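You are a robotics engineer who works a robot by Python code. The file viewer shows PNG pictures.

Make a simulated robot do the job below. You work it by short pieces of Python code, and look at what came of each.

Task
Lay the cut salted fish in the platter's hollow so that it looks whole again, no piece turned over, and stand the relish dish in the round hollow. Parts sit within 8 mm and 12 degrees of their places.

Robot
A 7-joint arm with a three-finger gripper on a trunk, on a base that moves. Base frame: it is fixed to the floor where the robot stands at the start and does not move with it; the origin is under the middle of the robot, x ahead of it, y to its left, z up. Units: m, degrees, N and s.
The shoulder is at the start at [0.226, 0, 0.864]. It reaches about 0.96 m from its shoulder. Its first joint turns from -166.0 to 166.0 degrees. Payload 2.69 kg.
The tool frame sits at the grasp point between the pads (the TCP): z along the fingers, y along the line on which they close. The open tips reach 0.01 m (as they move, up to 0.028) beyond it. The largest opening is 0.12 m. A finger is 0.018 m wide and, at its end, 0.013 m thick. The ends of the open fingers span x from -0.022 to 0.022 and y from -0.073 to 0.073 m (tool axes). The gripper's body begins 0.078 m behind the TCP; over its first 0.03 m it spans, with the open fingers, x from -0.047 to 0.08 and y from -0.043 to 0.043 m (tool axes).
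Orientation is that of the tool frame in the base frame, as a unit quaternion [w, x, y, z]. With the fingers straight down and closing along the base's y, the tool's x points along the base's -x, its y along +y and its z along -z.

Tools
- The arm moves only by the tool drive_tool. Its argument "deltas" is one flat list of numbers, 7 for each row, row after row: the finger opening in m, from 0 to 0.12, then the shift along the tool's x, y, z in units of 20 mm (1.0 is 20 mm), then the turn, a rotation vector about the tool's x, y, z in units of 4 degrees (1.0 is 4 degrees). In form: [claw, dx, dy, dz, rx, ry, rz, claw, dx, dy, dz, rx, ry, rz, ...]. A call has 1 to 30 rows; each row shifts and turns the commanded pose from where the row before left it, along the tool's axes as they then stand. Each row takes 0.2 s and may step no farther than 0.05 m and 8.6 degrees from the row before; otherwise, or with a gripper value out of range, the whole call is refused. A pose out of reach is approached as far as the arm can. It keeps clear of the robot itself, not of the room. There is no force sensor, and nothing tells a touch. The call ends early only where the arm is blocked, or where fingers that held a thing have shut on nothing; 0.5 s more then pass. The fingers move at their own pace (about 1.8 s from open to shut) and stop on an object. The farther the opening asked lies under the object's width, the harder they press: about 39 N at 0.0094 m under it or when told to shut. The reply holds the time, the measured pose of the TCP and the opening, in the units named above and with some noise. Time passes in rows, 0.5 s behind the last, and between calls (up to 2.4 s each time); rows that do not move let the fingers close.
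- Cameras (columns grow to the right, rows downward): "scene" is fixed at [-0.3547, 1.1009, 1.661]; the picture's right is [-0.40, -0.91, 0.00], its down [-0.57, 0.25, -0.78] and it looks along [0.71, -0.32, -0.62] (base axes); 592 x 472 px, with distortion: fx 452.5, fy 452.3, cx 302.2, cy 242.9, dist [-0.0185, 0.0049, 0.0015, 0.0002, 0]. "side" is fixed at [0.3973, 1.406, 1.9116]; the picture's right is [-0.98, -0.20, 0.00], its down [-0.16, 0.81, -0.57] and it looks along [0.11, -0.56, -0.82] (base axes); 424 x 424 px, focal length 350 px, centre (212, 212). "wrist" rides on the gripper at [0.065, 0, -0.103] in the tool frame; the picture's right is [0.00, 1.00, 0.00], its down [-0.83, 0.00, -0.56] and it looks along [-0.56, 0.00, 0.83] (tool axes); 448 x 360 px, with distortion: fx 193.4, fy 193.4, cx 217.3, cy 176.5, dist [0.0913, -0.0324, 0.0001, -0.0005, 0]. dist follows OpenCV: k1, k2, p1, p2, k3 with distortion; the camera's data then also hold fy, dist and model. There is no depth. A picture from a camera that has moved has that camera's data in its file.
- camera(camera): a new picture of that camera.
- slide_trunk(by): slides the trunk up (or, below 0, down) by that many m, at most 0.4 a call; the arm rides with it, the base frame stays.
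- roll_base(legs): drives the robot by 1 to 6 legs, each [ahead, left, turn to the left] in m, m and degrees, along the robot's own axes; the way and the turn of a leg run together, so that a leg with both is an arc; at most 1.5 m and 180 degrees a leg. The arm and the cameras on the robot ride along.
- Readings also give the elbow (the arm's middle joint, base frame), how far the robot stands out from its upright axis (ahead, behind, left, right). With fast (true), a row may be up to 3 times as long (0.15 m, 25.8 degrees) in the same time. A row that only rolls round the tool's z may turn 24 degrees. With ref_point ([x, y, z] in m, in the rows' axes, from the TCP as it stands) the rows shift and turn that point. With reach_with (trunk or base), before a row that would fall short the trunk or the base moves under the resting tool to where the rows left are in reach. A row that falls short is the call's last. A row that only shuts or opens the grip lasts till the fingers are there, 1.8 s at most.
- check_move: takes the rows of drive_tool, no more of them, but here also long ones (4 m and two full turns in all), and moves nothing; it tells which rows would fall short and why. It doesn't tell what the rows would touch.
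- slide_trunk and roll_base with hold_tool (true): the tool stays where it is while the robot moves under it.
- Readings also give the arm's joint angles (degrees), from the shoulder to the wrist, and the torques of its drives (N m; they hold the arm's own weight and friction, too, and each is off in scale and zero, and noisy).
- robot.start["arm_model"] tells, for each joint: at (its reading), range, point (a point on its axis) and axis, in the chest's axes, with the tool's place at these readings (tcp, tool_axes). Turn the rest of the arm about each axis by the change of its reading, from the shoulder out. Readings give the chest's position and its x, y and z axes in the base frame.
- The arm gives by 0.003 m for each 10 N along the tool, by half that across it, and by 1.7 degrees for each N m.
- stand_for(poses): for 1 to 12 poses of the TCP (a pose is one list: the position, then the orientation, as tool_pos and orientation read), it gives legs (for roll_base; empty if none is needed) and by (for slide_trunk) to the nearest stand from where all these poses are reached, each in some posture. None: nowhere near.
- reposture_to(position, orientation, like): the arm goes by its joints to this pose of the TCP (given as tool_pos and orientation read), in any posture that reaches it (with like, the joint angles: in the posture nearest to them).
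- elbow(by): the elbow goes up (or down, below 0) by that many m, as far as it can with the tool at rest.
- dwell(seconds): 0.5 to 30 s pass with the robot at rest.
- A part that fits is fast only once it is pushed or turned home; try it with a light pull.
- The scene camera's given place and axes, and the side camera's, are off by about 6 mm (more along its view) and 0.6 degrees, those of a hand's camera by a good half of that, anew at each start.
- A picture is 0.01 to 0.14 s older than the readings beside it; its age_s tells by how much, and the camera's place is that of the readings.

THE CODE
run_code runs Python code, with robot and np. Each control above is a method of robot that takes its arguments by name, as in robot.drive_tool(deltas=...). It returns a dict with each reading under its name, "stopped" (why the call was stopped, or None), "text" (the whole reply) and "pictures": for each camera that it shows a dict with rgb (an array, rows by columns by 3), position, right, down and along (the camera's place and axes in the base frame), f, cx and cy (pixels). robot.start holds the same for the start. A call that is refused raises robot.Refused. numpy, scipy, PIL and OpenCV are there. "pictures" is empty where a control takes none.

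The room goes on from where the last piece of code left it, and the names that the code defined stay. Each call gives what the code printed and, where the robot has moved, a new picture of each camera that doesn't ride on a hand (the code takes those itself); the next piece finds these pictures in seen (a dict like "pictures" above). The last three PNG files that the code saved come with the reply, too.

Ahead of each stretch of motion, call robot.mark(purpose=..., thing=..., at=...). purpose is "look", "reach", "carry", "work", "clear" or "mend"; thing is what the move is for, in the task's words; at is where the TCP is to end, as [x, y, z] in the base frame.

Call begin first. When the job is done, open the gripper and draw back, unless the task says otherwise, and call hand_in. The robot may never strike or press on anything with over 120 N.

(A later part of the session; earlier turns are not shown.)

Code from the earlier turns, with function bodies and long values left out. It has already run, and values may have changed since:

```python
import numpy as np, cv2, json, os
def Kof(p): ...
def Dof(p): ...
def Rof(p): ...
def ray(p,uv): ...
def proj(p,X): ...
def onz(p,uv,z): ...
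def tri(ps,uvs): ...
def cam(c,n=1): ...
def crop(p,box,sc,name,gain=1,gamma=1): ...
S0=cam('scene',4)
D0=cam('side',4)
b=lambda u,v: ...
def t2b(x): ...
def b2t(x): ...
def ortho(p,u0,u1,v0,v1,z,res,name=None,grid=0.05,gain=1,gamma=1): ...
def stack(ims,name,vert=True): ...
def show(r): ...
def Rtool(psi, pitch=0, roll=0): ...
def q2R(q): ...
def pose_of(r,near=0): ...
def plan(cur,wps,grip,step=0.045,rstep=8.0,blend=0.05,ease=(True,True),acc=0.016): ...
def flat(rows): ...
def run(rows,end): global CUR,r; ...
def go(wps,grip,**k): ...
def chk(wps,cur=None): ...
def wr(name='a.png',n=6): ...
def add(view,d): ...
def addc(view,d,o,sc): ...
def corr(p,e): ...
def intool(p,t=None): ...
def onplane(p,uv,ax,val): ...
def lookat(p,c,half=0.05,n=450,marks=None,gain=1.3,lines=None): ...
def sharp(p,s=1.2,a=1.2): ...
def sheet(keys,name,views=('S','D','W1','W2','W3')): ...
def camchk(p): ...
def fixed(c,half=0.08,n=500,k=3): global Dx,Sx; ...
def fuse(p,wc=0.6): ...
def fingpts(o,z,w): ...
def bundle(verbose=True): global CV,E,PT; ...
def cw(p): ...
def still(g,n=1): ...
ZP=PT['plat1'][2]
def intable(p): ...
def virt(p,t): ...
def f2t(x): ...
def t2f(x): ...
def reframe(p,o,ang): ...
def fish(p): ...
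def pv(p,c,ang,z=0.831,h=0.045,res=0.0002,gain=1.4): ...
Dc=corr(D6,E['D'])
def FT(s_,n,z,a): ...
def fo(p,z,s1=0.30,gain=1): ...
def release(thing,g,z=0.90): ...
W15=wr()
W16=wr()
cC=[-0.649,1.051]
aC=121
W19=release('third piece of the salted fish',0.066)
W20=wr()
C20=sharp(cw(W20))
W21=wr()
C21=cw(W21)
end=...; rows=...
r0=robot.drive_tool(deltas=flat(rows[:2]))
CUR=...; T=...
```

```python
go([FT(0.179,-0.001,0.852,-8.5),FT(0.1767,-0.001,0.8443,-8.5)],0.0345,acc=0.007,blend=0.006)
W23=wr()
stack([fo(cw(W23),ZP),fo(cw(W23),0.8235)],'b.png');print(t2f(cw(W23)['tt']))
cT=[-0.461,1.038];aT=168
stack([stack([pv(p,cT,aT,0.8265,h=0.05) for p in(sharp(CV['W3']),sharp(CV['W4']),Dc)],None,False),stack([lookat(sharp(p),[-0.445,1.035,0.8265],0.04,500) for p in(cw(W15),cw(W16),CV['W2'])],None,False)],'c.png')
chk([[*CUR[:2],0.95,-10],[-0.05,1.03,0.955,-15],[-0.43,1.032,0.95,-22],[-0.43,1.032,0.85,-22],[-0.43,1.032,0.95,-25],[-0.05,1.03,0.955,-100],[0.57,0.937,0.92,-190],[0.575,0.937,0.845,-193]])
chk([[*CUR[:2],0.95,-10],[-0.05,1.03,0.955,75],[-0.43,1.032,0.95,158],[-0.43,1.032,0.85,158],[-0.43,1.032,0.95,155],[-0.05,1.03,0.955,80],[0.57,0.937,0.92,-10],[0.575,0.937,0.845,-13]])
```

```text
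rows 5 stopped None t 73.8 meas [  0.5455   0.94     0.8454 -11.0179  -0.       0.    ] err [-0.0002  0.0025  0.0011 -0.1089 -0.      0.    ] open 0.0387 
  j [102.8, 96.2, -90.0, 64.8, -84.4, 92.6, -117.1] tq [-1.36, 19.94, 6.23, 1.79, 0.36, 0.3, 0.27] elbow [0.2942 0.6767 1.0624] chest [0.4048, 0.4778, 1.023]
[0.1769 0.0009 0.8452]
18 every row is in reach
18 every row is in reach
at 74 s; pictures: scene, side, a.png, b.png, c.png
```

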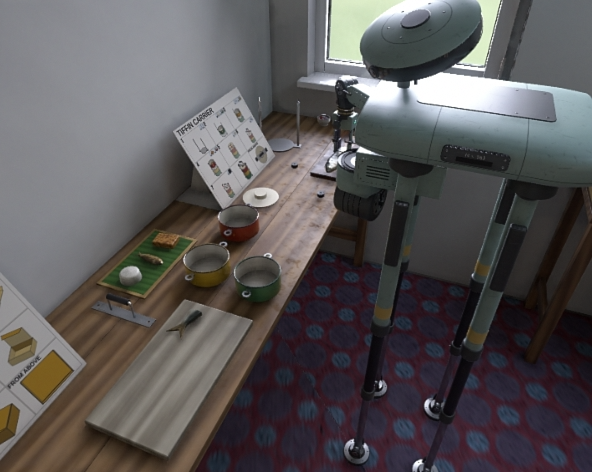

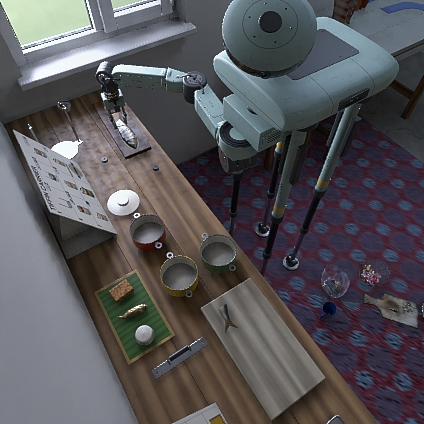

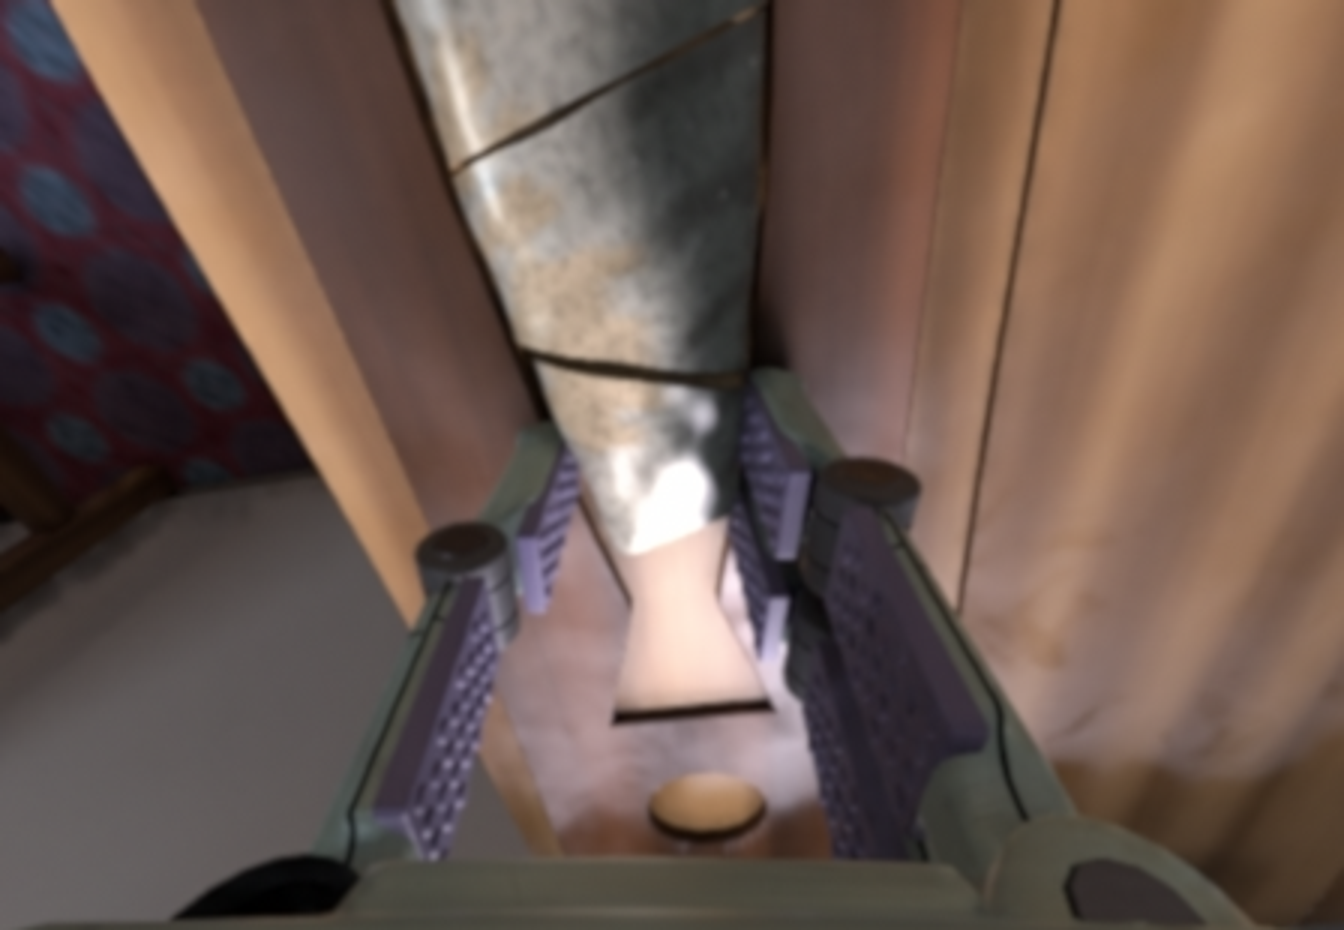

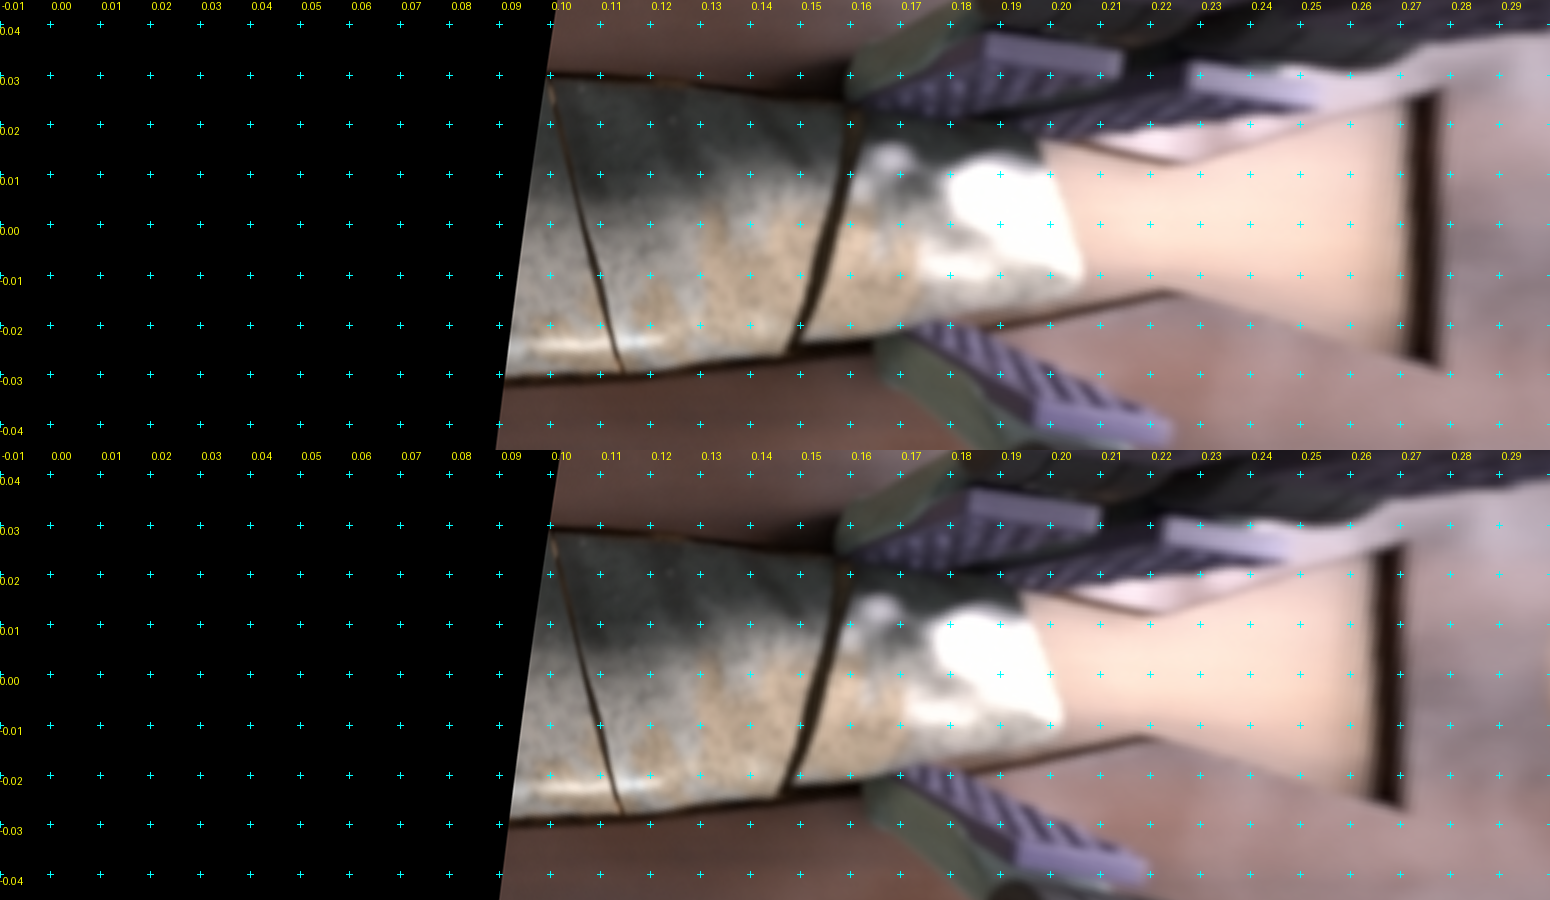

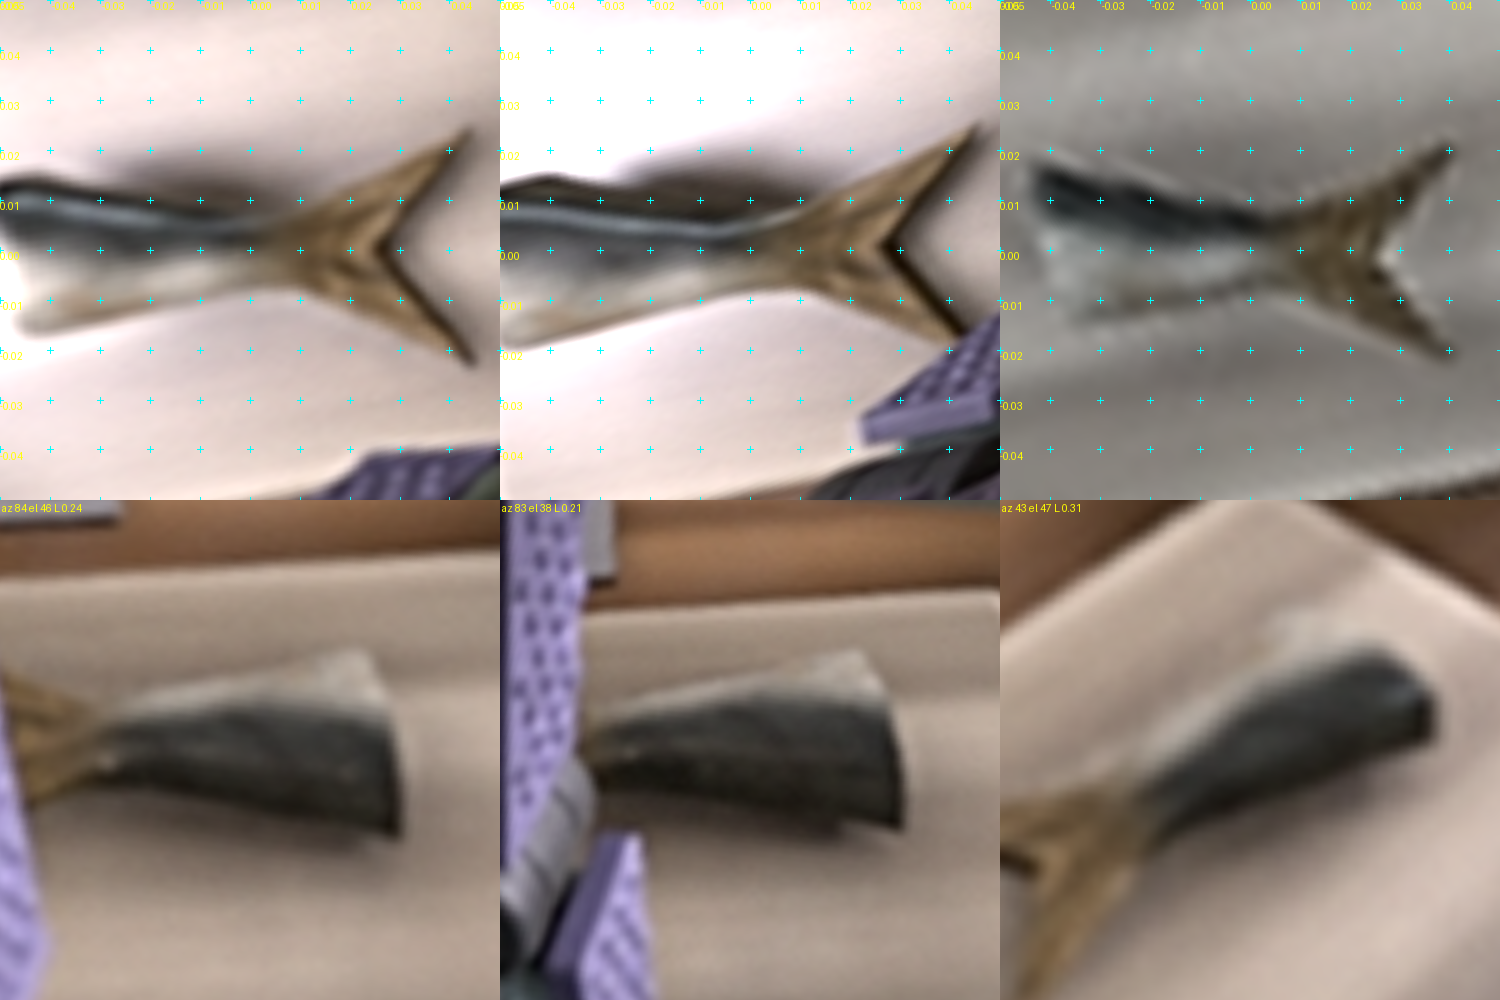

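```python
go([FT(0.1752,-0.0018,0.8450,-8.5)],0.0345)
W24=release('fourth piece of the salted fish',0.056)
def inframe(c,a,x,y): a=np.radians(a);return np.array(c)+x*np.array([np.cos(a),np.sin(a)])+y*np.array([-np.sin(a),np.cos(a)])
g=inframe(cT,aT,-0.0225,-0.001);print(g)
robot.mark(purpose='reach',thing='tail piece of the salted fish',at=t2b([*g,0.851]).tolist())
go([[0.48,0.952,0.955,0],[-0.03,1.035,0.955,83],[-0.40,1.034,0.955,146],[*g,0.89,156.3]],0.056,blend=[0.06,0.2,0.05],step=0.048,rstep=8.4)
W25=wr()
C25=sharp(cw(W25))
stack([pv(C25,cT,aT,0.828,h=0.05),pv(Dc,cT,aT,0.828,h=0.05)],'b.png',False);print(C25['tt'])
```

```text
rows 1 stopped None t 74.4 meas [  0.5449   0.938    0.8465 -11.0179  -0.       0.    ] err [ 0.0007  0.0012  0.0015 -0.1089 -0.      0.    ] open 0.0387 
  j [103.1, 96.3, -90.0, 65.4, -84.4, 92.6, -116.8] tq [-1.27, 21.33, 6.63, 0.7, 0.49, 0.2, 0.28] elbow [0.2968 0.6744 1.0621] chest [0.4049, 0.4778, 1.0228]
rows 4 stopped None t 76.7 meas [  0.544    0.9379   0.8999 -11.0179  -0.       0.    ] err [-0.0002  0.0011 -0.0001 -0.1089 -0.      0.    ] open 0.0556 
  j [102.3, 100.3, -87.7, 63.1, -81.9, 96.6, -117.8] tq [-1.31, 22.78, 7.64, 0.32, 0.09, -0.27, 0.19] elbow [0.2943 0.6817 1.0886] chest [0.4049, 0.4778, 1.0228]
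[-0.4388  1.0343]
rows 25 stopped None t 82.2 meas [ -0.4386   1.0333   0.889  156.2228   0.1594  -0.0289] err [ 0.0002 -0.001  -0.001  -0.0772  0.1594 -0.0289] open 0.0556 
  j [2.4, 104.4, -86.1, 103.6, -75.2, 90.2, -144.7] tq [-2.0, 17.02, 8.77, -0.89, 0.23, -0.19, 0.19] elbow [-0.0806  1.0726  1.1138] chest [0.4042, 0.4772, 1.0216]
[-0.4389  1.0341  0.8901]
at 82 s; pictures: scene, side, c.png, a.png, b.png
```

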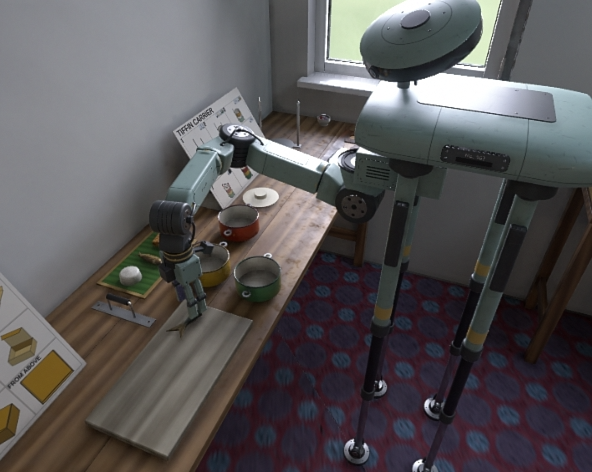

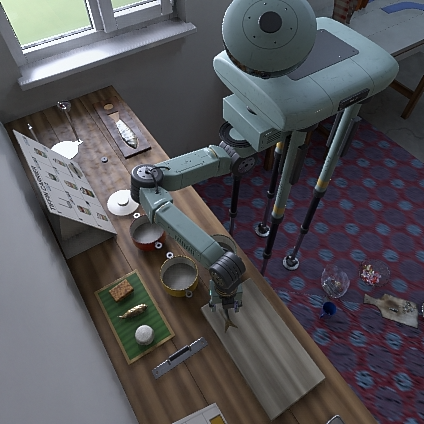

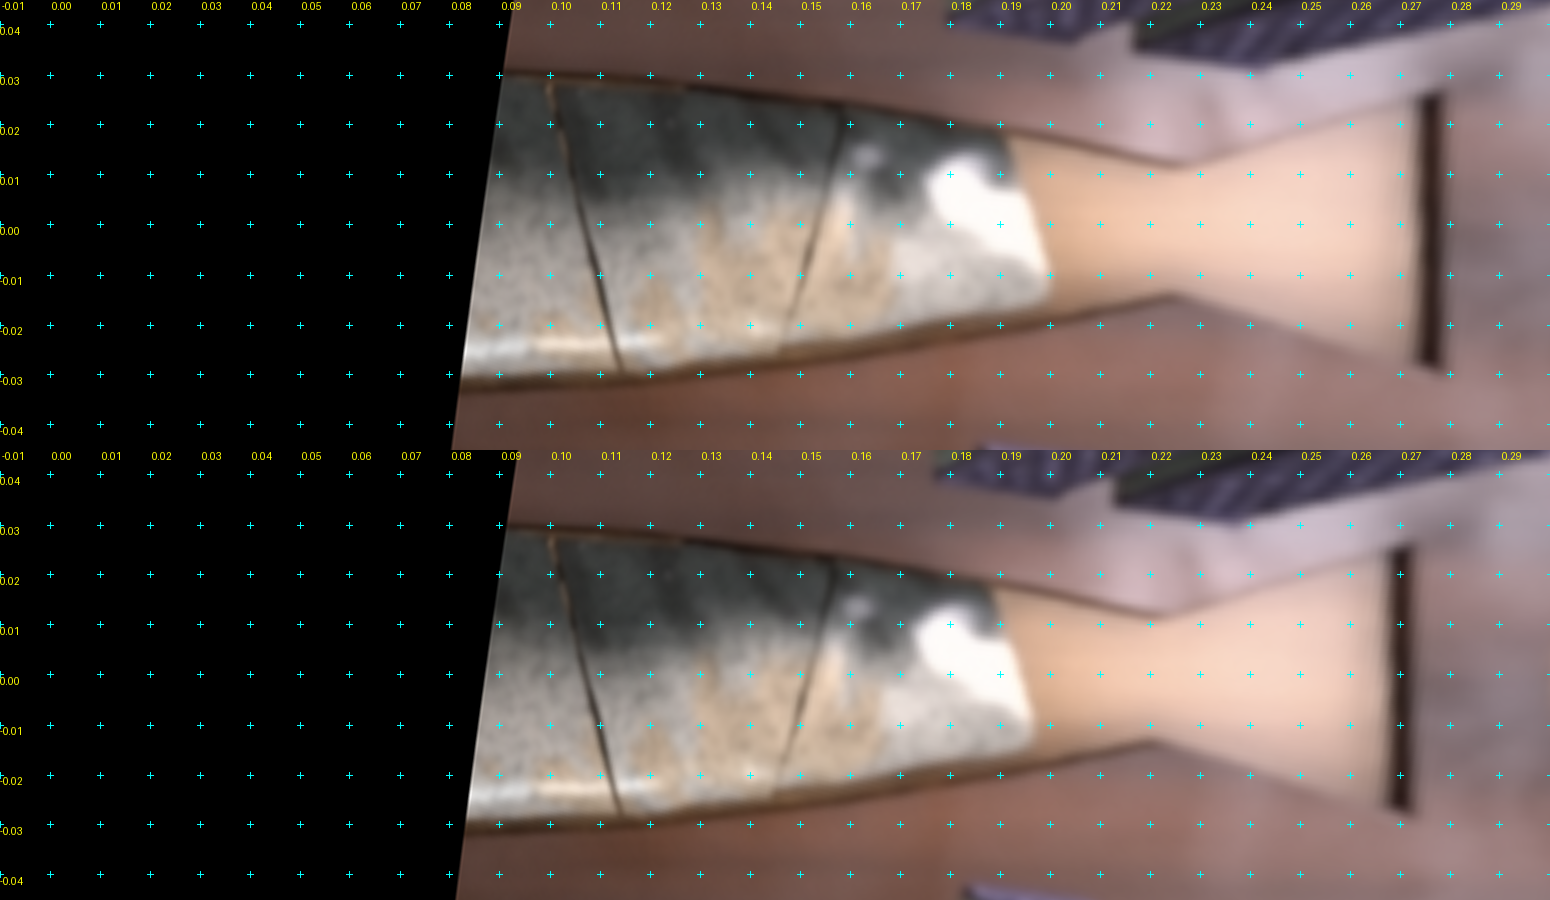

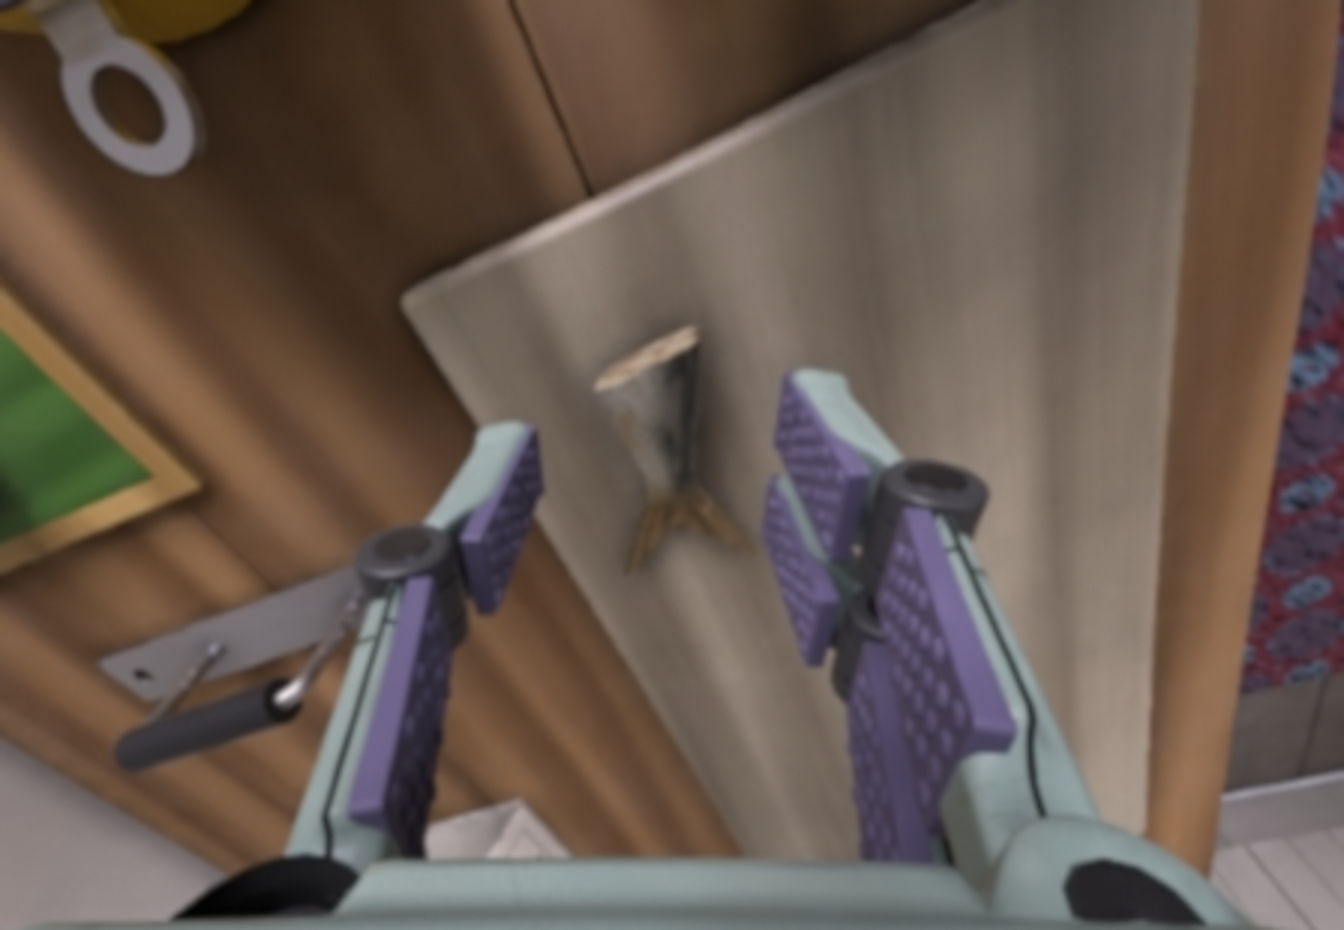

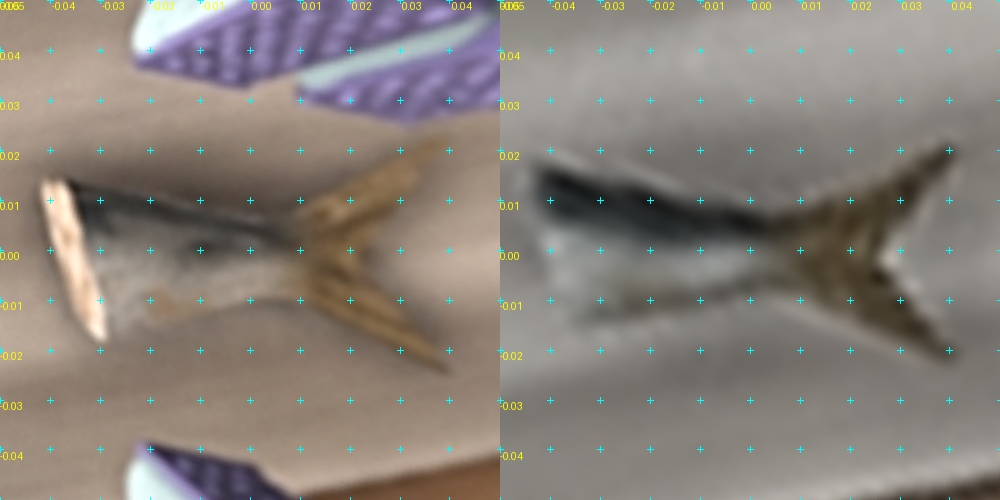

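```python
g=inframe(cT,aT,-0.0225,-0.0040)
T=[*g,0.8508,156.2]
robot.mark(purpose='reach',thing='tail piece of the salted fish',at=t2b(T[:3]).tolist())
rows,end=plan(CUR,[T],0.047,acc=0.011)
run(np.r_[rows,still(0.022)],end)
W26=wr()
C26=cw(W26);print(C26['tt'])
stack([pv(sharp(C26),cT,aT,0.828,h=0.05)]+fixed([*g,0.84],n=500),'b.png',False)
stack([fo(cw(W24),0.824),fo(virt(W26,FT(0.207,-0.0028,0.8450,-11.8)),0.824,gain=1.4),fo(virt(W26,FT(0.207,-0.0028,0.8450,-11.8)),0.8178,gain=1.4)],'c.png')
```

```text
rows 5 stopped None t 84.2 meas [ -0.4388   1.036    0.8515 156.3821  -0.       0.    ] err [-0.0006 -0.0012  0.0007  0.1821 -0.      0.    ] open 0.0276 
  j [2.4, 101.6, -89.5, 104.7, -78.6, 87.5, -144.4] tq [-0.87, 16.66, 8.55, -0.26, 0.02, -0.2, 0.22] elbow [-0.08    1.0774  1.0967] chest [0.4041, 0.4772, 1.0216]
[-0.4381  1.0365  0.8508]
at 84 s; pictures: scene, side, a.png, b.png, c.png
```

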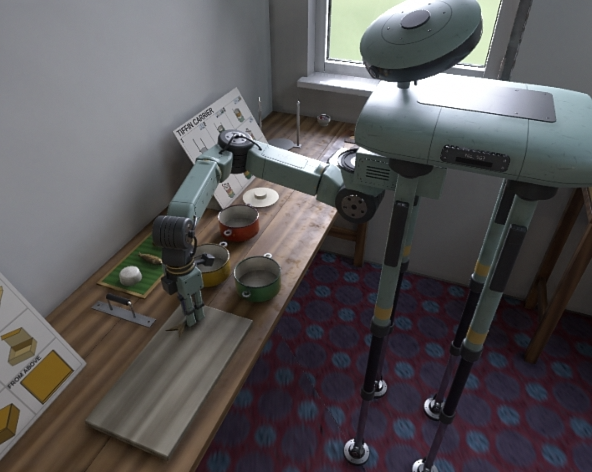

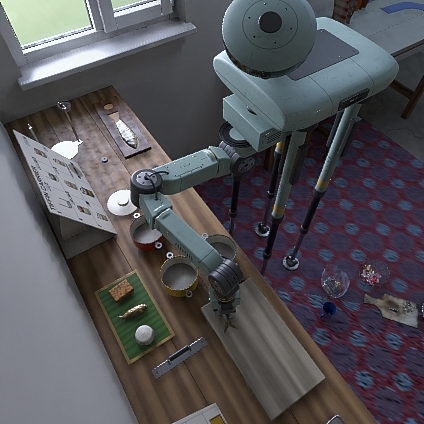

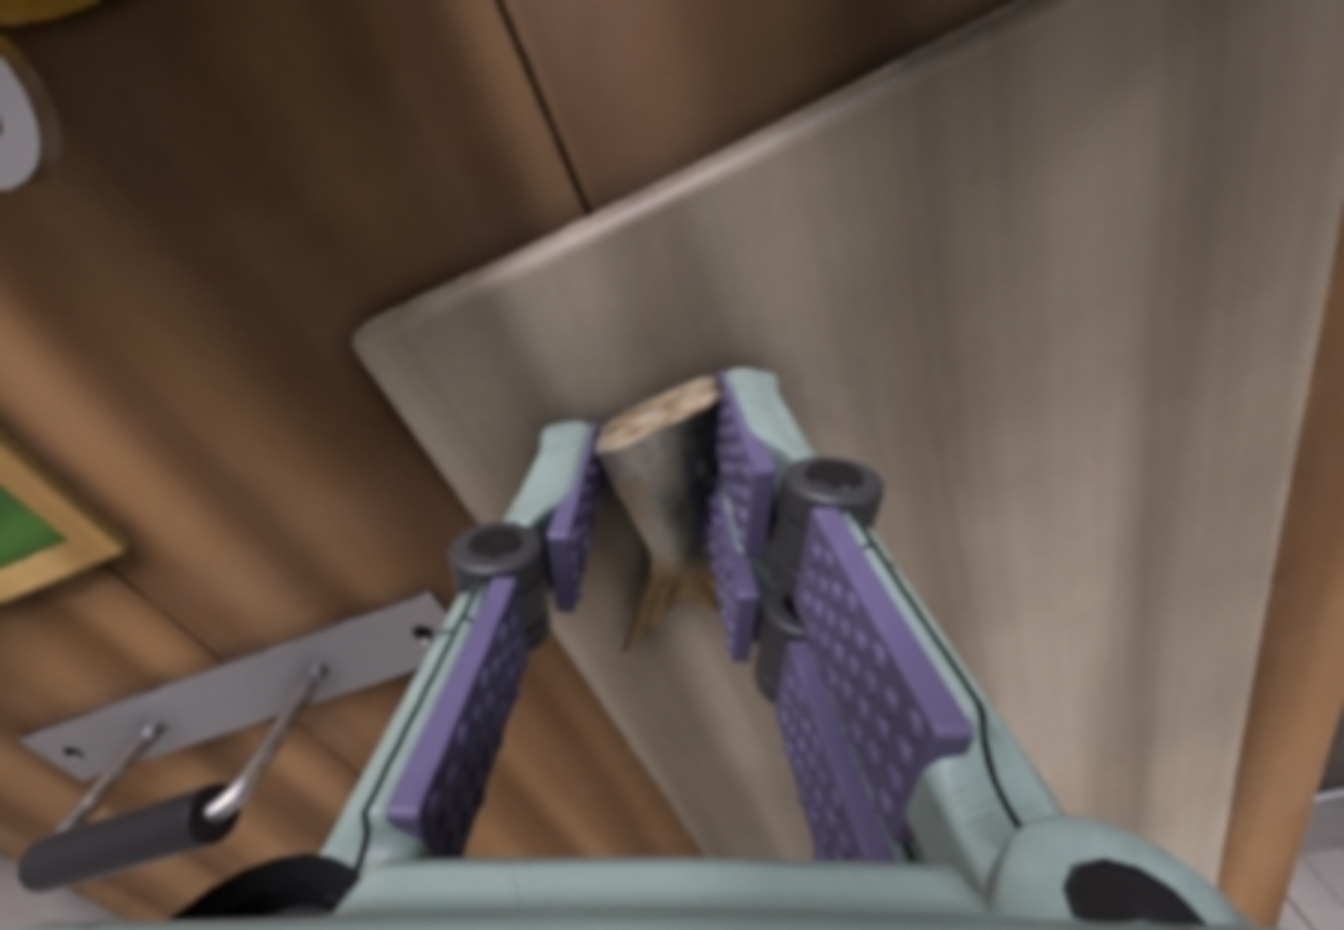

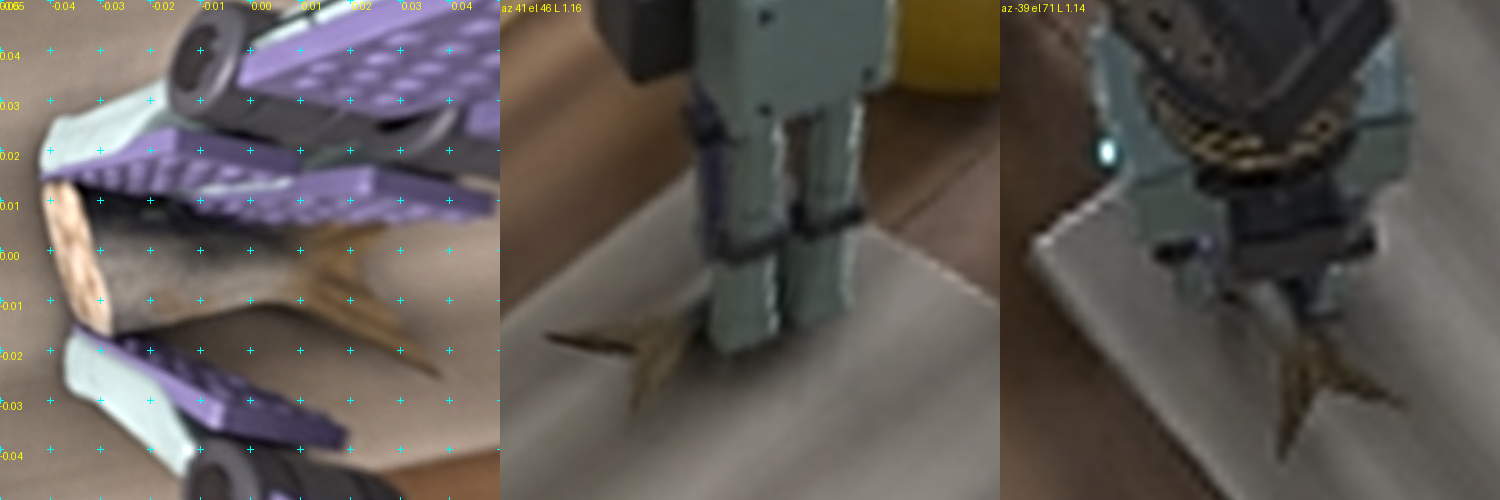

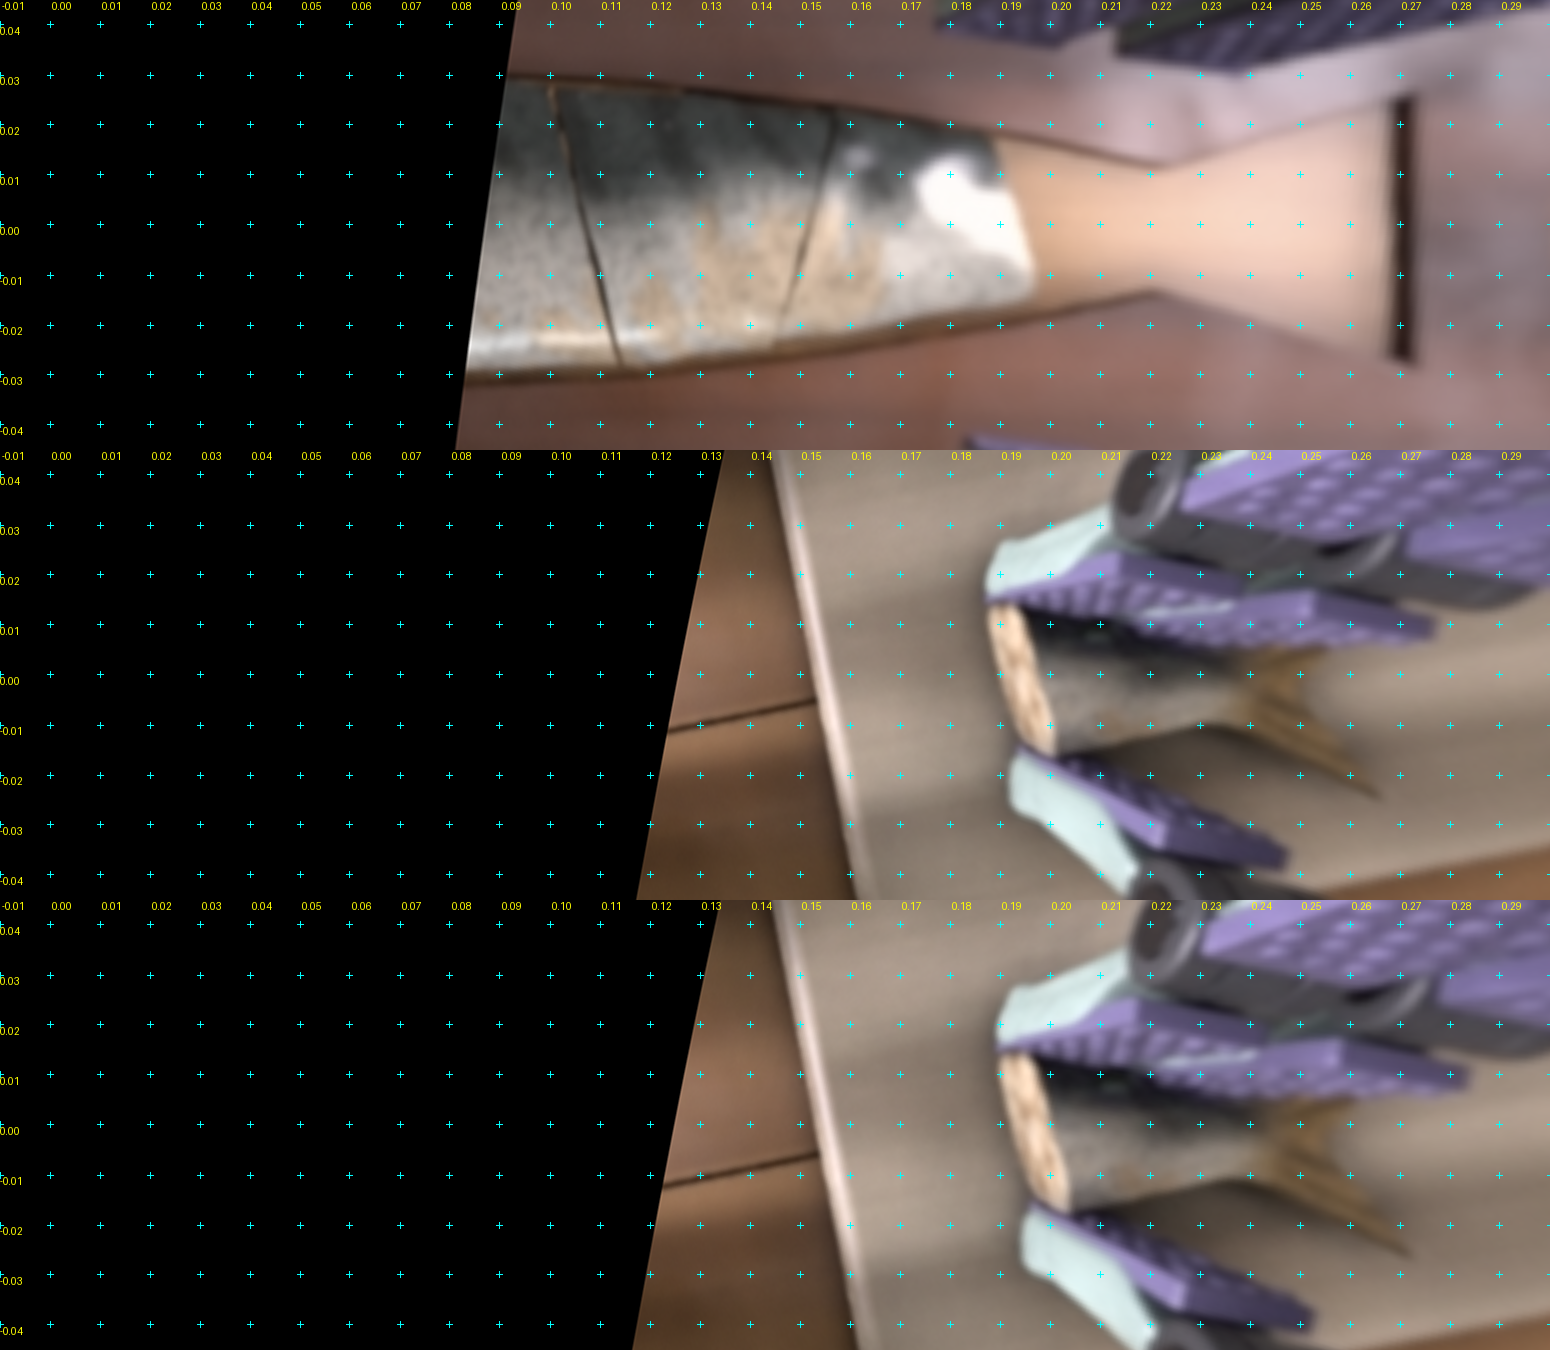

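```python
robot.mark(purpose='carry',thing='tail piece of the salted fish',at=t2b(f2t([0.207,-0.002,0.845])).tolist())
go([[CUR[0]+0.003,CUR[1],0.96,150],[-0.03,1.035,0.96,80],FT(0.165,0.003,0.94,-3),FT(0.2095,-0.002,0.875,-10.7)],0.022,blend=[0.055,0.2,0.07],step=0.048,rstep=8.4)
W27=wr()
T=FT(0.2065,-0.002,0.8450,-10.7)
stack([fo(cw(W27),ZP),fo(cw(W27),0.824),fo(virt(W27,T),0.824)],'b.png');print(t2f(cw(W27)['tt']))
```

```text
rows 27 stopped None t 90.1 meas [  0.5775   0.9364   0.8751 -12.6099   0.1444   0.2118] err [-0.001   0.0012  0.0001  0.4992  0.1444  0.2118] open 0.0276 
  j [97.6, 97.6, -88.6, 52.0, -84.9, 95.7, -122.7] tq [-0.8, 25.27, 6.46, 1.35, 0.08, -0.26, 0.26] elbow [0.2958 0.7096 1.07  ] chest [0.4041, 0.4773, 1.0218]
[ 0.2087 -0.001   0.8749]
at 90 s; pictures: scene, side, a.png, b.png
```

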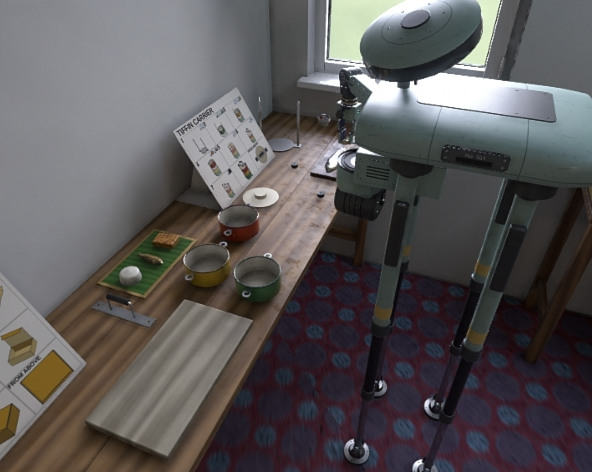

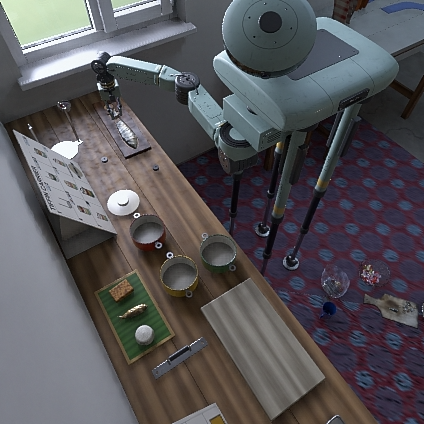

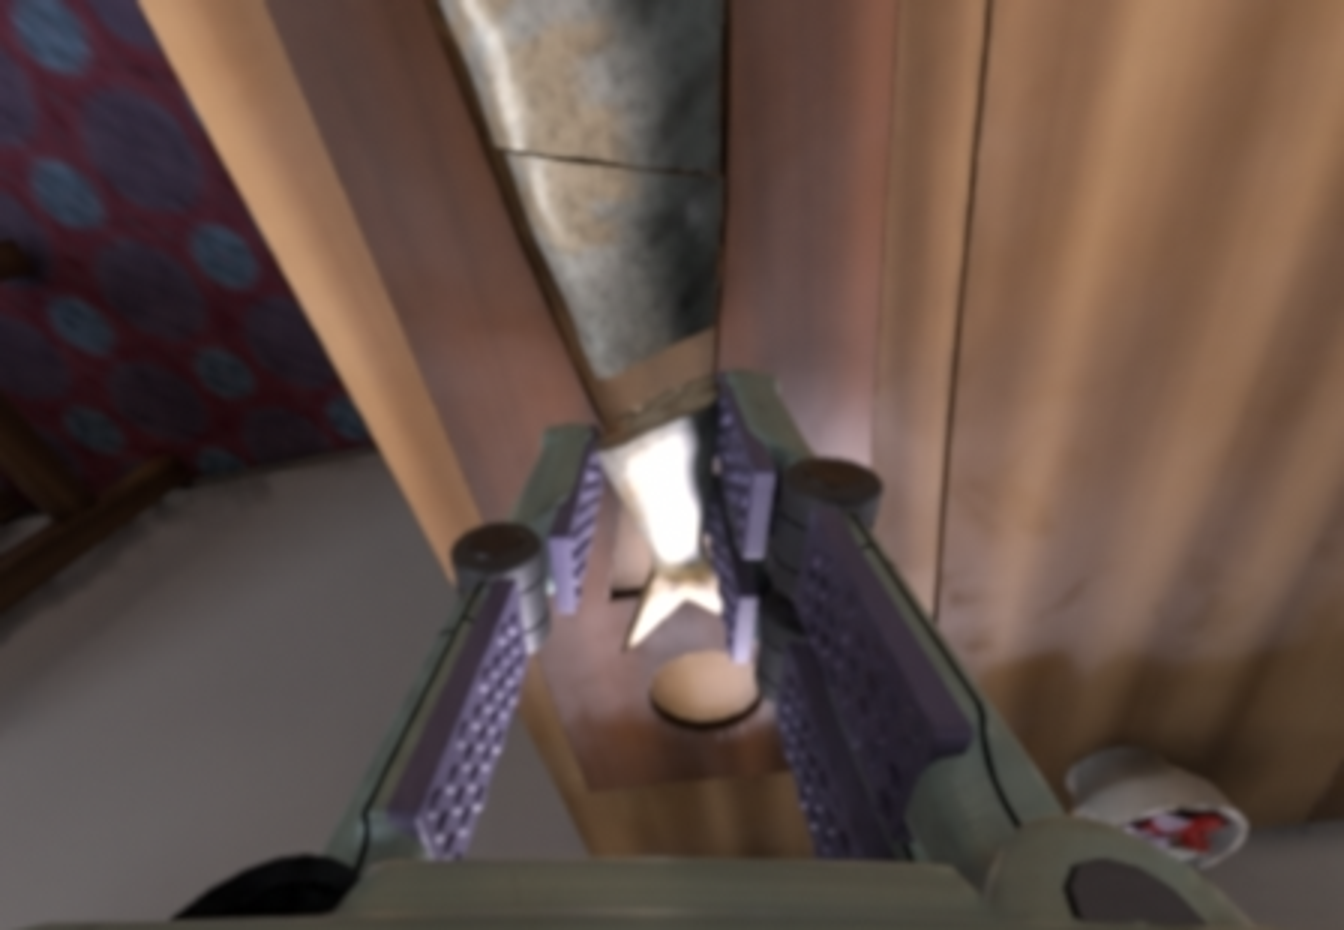

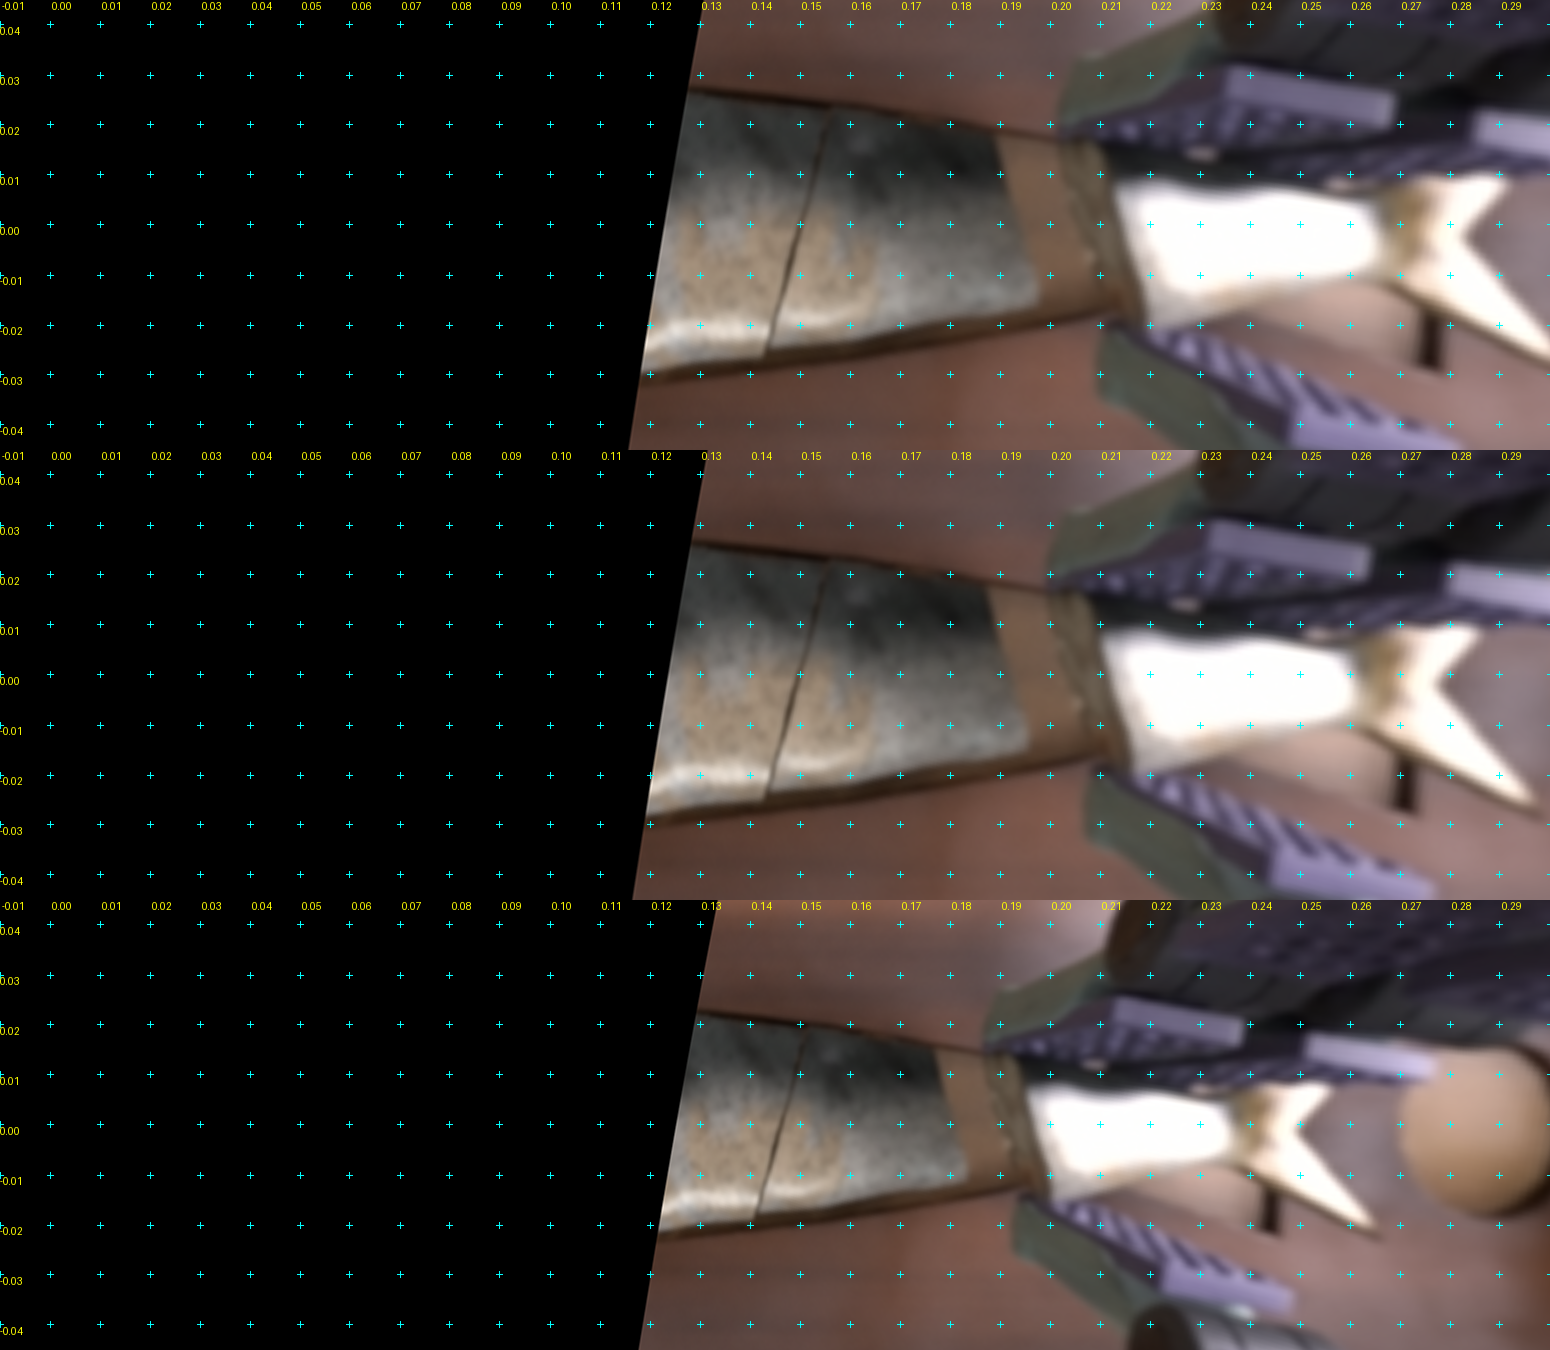

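```python
go([FT(0.2082,-0.0023,0.852,-11.3),FT(0.2060,-0.0023,0.8453,-11.3)],0.022,acc=0.007,blend=0.006)
W28=wr()
stack([fo(cw(W28),ZP),fo(cw(W28),0.824)],'b.png');print(t2f(cw(W28)['tt']))
stack([crop(S0,(280,55,400,150),7,None),crop(S0,(420,60,540,155),7,None)],'t1.png',False)
stack([stack([crop(S0,(280,55,400,150),7,None),crop(S0,(420,60,540,155),7,None)],None,False),stack([crop(D0,(0,40,120,135),7,None),crop(D0,(110,0,230,95),7,None)],None,False)],'c.png');os.remove('t1.png')
```

```text
rows 4 stopped None t 91.2 meas [  0.5754   0.9369   0.8476 -13.6337   0.1424   0.213 ] err [0.0004 0.0019 0.0023 0.0754 0.1424 0.213 ] open 0.0276 
  j [98.7, 95.5, -89.6, 54.7, -85.8, 93.4, -120.3] tq [-1.41, 23.92, 6.14, 0.85, 0.09, -0.07, 0.22] elbow [0.3006 0.7035 1.0577] chest [0.404, 0.4772, 1.0219]
[ 0.2059 -0.0006  0.8463]
at 91 s; pictures: scene, side, a.png, b.png, c.png
```

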